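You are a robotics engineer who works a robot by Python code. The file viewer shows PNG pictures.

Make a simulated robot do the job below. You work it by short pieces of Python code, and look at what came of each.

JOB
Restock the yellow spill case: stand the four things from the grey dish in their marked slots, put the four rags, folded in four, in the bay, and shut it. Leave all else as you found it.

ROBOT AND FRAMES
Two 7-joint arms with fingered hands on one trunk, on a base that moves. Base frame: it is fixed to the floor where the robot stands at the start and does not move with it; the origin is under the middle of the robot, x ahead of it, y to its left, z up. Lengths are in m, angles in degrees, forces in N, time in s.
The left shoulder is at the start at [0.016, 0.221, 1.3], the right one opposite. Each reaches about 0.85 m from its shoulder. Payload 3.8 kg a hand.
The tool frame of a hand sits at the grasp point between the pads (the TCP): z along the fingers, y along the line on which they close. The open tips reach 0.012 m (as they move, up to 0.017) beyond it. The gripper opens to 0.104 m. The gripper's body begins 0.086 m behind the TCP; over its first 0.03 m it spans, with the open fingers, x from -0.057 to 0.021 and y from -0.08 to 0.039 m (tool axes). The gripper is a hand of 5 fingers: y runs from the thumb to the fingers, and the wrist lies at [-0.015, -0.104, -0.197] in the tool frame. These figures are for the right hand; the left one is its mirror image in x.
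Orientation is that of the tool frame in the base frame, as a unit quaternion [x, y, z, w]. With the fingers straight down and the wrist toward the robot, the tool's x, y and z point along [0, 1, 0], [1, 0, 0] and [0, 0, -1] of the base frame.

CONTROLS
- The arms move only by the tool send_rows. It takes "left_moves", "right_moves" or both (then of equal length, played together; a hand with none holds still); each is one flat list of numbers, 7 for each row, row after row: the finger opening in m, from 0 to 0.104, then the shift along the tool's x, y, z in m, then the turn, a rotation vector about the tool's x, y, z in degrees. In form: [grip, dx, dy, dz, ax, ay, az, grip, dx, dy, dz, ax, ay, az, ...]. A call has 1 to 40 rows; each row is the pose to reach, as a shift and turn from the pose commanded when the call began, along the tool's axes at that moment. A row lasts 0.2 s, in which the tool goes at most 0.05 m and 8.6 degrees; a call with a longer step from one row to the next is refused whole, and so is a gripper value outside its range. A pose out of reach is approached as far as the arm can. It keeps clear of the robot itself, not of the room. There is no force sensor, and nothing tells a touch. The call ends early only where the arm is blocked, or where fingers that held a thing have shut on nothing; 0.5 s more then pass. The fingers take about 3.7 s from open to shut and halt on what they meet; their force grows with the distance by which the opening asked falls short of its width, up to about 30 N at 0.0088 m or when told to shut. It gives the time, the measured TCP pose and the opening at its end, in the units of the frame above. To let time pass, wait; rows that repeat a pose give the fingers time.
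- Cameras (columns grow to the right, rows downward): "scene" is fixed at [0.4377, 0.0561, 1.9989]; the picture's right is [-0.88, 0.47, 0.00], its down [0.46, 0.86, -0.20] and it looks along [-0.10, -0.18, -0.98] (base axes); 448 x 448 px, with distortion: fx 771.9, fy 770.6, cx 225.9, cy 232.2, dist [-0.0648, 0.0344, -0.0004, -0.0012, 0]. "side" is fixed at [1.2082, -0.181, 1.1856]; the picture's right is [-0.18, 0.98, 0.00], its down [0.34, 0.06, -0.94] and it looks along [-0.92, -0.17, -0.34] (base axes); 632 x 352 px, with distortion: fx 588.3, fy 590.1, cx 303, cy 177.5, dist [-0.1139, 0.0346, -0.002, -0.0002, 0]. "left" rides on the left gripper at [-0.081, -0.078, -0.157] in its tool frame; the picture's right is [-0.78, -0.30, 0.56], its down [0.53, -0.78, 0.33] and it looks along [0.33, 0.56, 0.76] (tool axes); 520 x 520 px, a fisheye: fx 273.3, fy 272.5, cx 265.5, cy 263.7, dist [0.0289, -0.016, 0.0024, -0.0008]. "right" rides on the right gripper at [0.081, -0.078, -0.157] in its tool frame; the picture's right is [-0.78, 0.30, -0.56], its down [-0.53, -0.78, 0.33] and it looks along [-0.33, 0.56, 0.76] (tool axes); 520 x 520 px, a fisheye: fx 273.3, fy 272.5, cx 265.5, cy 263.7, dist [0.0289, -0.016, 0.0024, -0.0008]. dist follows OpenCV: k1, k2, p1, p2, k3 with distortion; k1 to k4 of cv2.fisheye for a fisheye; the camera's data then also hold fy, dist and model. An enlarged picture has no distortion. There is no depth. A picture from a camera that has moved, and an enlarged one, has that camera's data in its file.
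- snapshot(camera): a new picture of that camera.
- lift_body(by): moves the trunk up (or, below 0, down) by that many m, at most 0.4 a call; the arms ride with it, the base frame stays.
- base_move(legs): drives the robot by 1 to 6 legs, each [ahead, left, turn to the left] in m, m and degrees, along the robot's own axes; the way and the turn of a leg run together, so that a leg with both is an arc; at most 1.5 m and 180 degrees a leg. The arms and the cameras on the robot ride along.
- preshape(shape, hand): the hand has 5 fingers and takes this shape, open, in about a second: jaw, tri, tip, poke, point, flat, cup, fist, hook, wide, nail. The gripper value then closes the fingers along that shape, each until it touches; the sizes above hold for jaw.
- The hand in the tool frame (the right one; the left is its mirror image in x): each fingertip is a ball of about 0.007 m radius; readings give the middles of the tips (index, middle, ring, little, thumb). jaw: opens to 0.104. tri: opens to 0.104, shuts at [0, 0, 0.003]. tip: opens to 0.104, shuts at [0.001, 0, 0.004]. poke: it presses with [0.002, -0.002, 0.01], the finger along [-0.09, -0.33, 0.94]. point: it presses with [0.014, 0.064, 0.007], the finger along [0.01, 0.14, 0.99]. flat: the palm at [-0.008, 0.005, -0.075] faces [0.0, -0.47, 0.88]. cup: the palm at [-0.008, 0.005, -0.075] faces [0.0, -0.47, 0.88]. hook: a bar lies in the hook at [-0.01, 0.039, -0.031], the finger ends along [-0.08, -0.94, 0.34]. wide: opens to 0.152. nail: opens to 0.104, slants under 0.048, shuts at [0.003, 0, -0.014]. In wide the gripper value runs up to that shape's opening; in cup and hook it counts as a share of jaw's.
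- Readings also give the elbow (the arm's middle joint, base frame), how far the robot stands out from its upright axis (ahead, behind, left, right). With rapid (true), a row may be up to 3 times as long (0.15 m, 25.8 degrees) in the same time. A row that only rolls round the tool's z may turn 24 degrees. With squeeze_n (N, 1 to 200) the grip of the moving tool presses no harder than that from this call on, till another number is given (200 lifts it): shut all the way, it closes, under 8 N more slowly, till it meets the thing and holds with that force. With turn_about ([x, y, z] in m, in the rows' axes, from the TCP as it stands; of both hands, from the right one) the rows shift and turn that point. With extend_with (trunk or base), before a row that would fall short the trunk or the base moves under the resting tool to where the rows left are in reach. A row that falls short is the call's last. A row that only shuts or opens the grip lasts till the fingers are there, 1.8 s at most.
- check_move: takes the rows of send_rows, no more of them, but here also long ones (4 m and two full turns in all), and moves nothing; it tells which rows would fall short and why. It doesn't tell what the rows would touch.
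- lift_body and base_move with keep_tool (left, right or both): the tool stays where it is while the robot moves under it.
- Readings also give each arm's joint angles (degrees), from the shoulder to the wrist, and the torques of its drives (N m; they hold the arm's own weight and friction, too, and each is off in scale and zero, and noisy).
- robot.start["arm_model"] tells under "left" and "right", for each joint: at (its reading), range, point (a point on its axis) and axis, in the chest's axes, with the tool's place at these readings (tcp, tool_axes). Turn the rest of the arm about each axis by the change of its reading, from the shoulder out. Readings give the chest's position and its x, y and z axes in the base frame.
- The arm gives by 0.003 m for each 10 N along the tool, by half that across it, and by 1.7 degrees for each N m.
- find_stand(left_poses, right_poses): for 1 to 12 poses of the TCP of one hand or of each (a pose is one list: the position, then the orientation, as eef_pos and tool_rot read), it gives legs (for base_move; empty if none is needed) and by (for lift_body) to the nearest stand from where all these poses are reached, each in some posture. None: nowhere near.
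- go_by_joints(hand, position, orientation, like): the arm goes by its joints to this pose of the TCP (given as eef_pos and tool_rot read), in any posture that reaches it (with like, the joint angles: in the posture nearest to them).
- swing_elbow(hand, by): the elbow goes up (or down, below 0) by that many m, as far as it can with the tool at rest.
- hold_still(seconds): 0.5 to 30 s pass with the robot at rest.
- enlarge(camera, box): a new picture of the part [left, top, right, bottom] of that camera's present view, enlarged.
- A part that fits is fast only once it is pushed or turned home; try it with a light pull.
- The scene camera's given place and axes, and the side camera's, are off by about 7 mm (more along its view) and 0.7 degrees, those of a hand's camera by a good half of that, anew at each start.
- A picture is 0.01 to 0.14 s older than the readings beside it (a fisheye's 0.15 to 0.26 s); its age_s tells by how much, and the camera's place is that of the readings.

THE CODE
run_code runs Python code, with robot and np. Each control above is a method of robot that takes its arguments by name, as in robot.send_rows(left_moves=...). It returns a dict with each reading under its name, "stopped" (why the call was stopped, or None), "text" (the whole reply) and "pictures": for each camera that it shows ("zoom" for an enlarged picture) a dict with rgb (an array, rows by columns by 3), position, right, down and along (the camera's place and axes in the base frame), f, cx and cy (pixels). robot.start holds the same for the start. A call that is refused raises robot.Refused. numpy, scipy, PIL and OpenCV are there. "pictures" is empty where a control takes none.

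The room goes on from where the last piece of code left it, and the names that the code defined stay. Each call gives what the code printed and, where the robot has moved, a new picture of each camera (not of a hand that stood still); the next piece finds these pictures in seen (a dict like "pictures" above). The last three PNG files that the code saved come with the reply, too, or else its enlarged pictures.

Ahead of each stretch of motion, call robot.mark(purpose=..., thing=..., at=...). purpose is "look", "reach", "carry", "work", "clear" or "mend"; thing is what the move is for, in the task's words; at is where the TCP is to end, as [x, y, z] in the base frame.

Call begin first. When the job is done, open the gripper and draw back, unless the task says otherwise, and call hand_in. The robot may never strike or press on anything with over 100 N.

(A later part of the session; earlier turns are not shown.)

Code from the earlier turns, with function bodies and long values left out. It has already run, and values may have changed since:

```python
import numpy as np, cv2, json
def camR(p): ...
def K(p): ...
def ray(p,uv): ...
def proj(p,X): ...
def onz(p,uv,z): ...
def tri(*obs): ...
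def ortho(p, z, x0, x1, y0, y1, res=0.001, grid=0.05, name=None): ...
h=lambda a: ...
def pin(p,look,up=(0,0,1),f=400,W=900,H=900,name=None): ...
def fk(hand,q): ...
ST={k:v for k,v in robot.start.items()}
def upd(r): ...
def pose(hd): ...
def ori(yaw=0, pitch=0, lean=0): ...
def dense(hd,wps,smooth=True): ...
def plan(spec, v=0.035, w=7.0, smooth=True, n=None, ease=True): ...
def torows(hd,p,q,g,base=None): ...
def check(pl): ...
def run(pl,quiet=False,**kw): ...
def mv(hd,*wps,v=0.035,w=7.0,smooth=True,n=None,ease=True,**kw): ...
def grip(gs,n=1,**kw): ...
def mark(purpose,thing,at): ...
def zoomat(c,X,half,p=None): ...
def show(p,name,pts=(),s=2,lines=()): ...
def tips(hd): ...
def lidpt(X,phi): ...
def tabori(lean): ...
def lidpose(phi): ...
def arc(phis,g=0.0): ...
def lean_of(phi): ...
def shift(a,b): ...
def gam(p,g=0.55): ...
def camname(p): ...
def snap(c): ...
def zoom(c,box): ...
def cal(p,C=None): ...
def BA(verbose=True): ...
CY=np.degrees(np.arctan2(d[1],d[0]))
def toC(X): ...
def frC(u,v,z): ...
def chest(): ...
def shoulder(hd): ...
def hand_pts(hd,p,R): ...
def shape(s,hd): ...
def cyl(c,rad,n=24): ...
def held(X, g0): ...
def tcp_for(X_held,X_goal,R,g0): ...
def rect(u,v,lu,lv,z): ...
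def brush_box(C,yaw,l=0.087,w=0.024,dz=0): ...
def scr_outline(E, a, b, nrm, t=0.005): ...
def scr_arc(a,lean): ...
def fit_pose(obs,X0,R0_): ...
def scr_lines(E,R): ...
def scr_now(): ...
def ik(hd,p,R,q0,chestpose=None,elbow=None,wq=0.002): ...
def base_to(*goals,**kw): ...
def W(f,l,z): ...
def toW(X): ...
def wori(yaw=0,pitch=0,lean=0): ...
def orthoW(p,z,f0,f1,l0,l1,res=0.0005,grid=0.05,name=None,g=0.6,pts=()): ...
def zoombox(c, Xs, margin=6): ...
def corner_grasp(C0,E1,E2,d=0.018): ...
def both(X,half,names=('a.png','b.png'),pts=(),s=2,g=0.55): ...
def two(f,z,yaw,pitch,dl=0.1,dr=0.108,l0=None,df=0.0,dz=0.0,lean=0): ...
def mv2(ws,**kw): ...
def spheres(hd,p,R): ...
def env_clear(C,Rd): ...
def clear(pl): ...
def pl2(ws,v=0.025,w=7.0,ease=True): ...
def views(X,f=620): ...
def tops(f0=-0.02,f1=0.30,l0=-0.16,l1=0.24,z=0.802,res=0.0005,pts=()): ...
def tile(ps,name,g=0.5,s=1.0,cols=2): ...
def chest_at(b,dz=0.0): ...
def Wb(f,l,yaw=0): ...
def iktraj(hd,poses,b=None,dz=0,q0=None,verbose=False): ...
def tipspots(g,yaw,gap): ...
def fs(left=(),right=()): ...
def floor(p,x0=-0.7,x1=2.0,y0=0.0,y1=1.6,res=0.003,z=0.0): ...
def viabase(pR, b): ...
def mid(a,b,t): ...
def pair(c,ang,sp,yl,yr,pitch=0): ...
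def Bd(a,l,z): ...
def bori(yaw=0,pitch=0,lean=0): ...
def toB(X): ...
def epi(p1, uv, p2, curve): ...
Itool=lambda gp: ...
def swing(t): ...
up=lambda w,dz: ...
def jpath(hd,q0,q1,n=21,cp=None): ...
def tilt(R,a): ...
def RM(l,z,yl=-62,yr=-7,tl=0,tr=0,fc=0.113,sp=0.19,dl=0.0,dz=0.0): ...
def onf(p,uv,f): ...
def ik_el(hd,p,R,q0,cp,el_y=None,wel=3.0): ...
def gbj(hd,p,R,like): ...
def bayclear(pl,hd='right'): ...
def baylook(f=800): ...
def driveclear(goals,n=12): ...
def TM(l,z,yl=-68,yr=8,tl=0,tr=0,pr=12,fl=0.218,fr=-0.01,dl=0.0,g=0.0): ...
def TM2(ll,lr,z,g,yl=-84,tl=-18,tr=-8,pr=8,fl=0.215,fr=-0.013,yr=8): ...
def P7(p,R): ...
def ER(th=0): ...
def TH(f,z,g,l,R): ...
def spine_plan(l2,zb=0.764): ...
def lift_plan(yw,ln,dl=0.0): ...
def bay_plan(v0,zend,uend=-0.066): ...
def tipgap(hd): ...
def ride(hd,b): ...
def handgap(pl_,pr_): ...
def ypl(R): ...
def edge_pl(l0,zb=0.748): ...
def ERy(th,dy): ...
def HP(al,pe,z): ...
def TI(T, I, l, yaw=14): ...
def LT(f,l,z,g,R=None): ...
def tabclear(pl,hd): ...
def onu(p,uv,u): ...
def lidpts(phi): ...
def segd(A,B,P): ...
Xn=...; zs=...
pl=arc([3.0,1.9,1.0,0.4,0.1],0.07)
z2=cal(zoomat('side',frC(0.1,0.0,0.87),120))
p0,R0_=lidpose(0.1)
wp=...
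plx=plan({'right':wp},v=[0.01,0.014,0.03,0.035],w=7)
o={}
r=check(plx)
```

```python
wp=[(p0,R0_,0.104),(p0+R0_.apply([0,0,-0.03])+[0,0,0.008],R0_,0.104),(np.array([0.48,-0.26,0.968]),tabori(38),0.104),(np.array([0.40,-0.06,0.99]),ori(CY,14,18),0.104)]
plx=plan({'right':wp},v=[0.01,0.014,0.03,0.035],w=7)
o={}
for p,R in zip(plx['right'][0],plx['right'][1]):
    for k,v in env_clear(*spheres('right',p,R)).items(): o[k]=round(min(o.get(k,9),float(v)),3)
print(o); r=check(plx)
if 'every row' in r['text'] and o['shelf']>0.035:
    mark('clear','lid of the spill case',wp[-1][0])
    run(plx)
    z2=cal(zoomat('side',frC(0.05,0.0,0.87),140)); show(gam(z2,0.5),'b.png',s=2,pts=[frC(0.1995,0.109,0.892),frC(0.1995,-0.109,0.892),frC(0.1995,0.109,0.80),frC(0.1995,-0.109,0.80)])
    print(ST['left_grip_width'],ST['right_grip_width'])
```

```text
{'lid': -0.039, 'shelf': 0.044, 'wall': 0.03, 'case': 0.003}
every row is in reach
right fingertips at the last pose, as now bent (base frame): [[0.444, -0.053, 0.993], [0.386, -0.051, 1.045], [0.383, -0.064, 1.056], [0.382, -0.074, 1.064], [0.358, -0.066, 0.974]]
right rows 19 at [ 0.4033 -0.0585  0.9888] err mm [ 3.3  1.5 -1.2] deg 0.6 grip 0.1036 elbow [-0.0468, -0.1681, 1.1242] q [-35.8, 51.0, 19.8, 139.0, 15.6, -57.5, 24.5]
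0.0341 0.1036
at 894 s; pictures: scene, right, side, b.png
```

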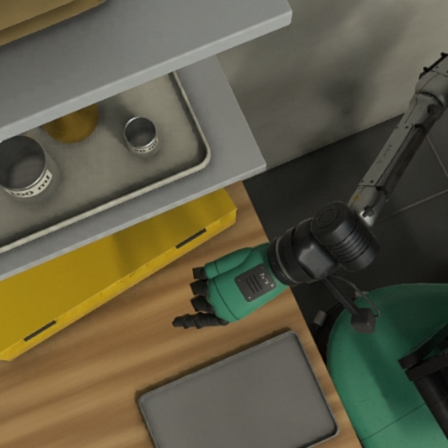

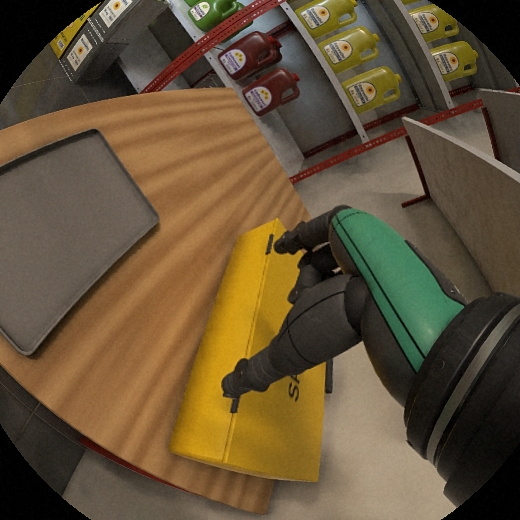

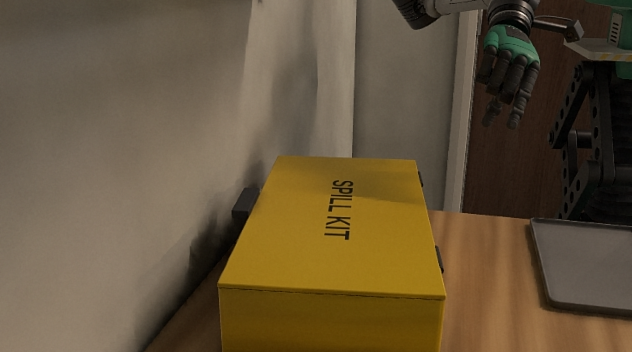

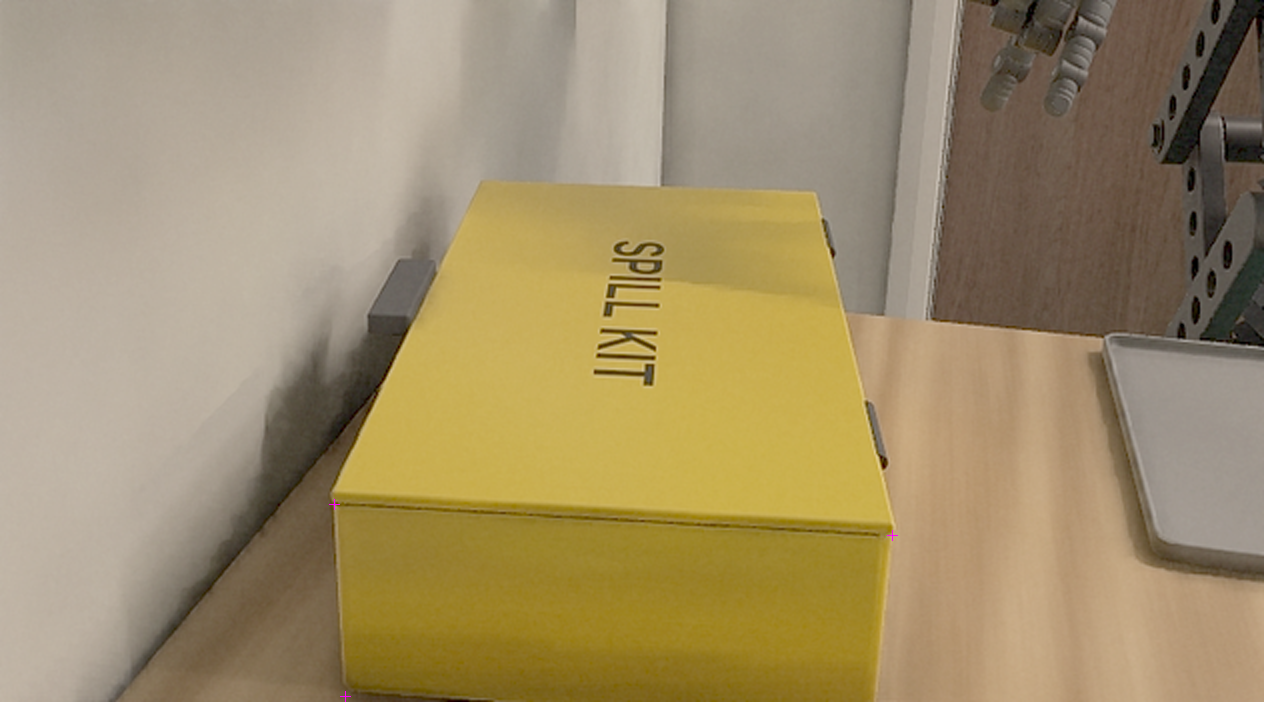

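```python
from PIL import Image
s0=robot.start['pictures']
a=np.hstack([s0['scene']['rgb'],snap('scene')['rgb']]); Image.fromarray(a.astype(np.uint8)).resize((1344,672)).save('a.png')
b=np.vstack([s0['side']['rgb'],snap('side')['rgb']]); Image.fromarray(b.astype(np.uint8)).resize((948,1056)).save('b.png')
sl=cal(snap('left')); q=pin(sl,W(0.15,-0.05,0.7)-sl['position'],f=520,W=1000,H=800); show(gam(q,0.7),'c.png',s=1)
```

```text
at 894 s; pictures: a.png, b.png, c.png
```

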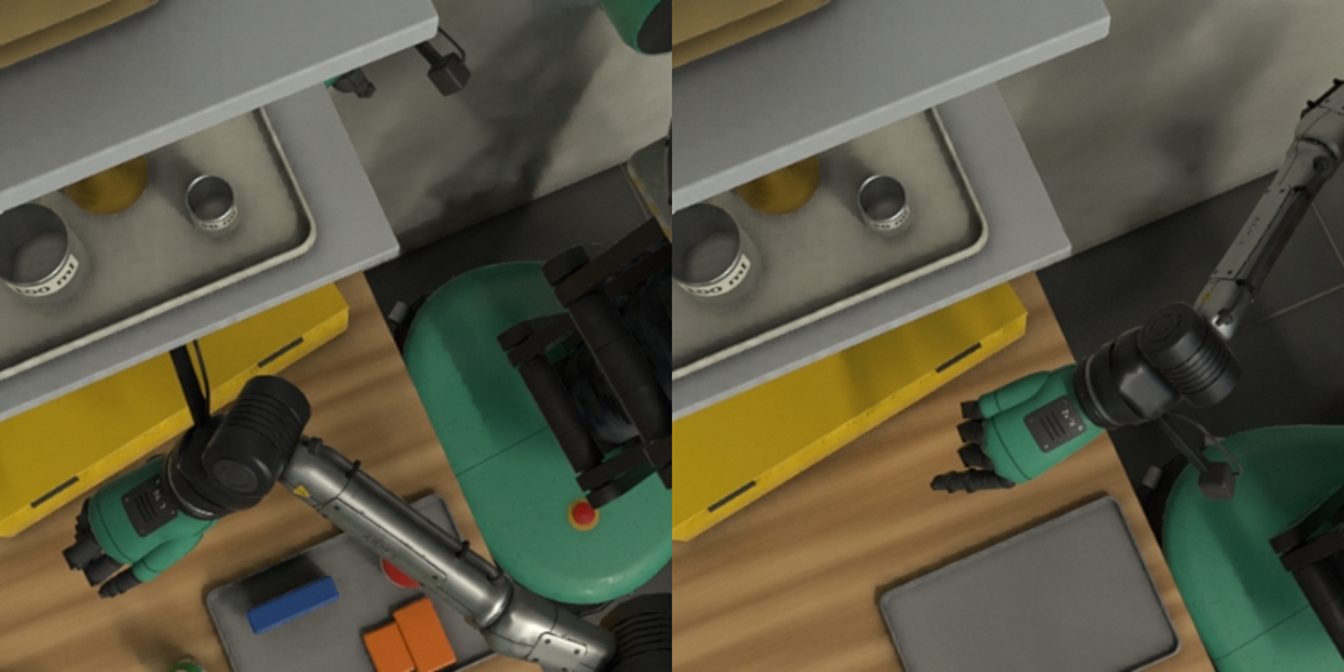

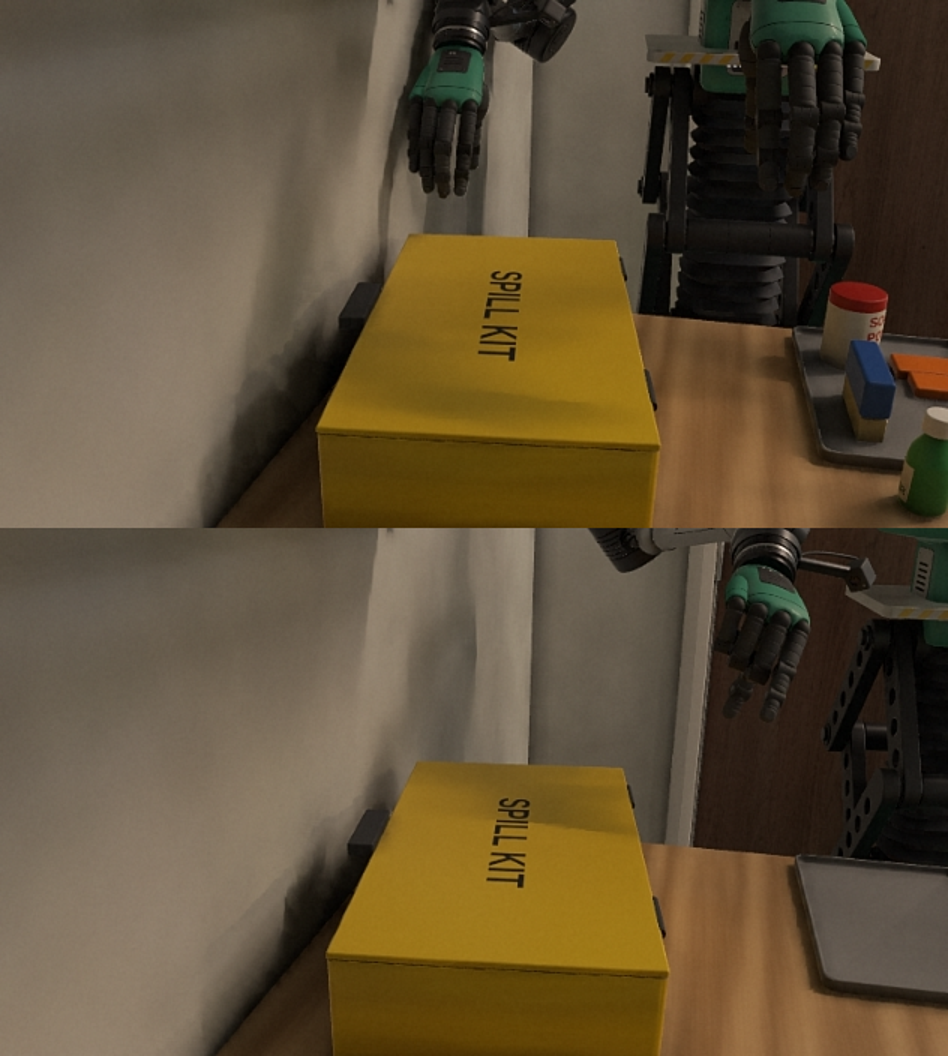

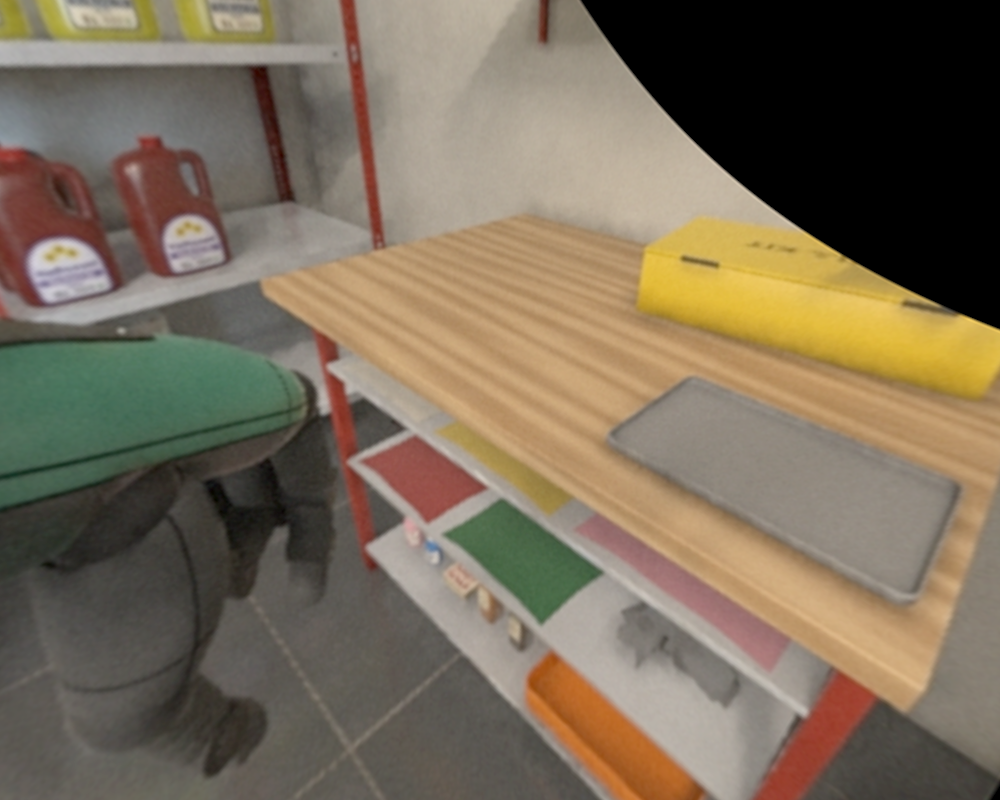

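Request:
hand_in()

```text
Handed in.
```

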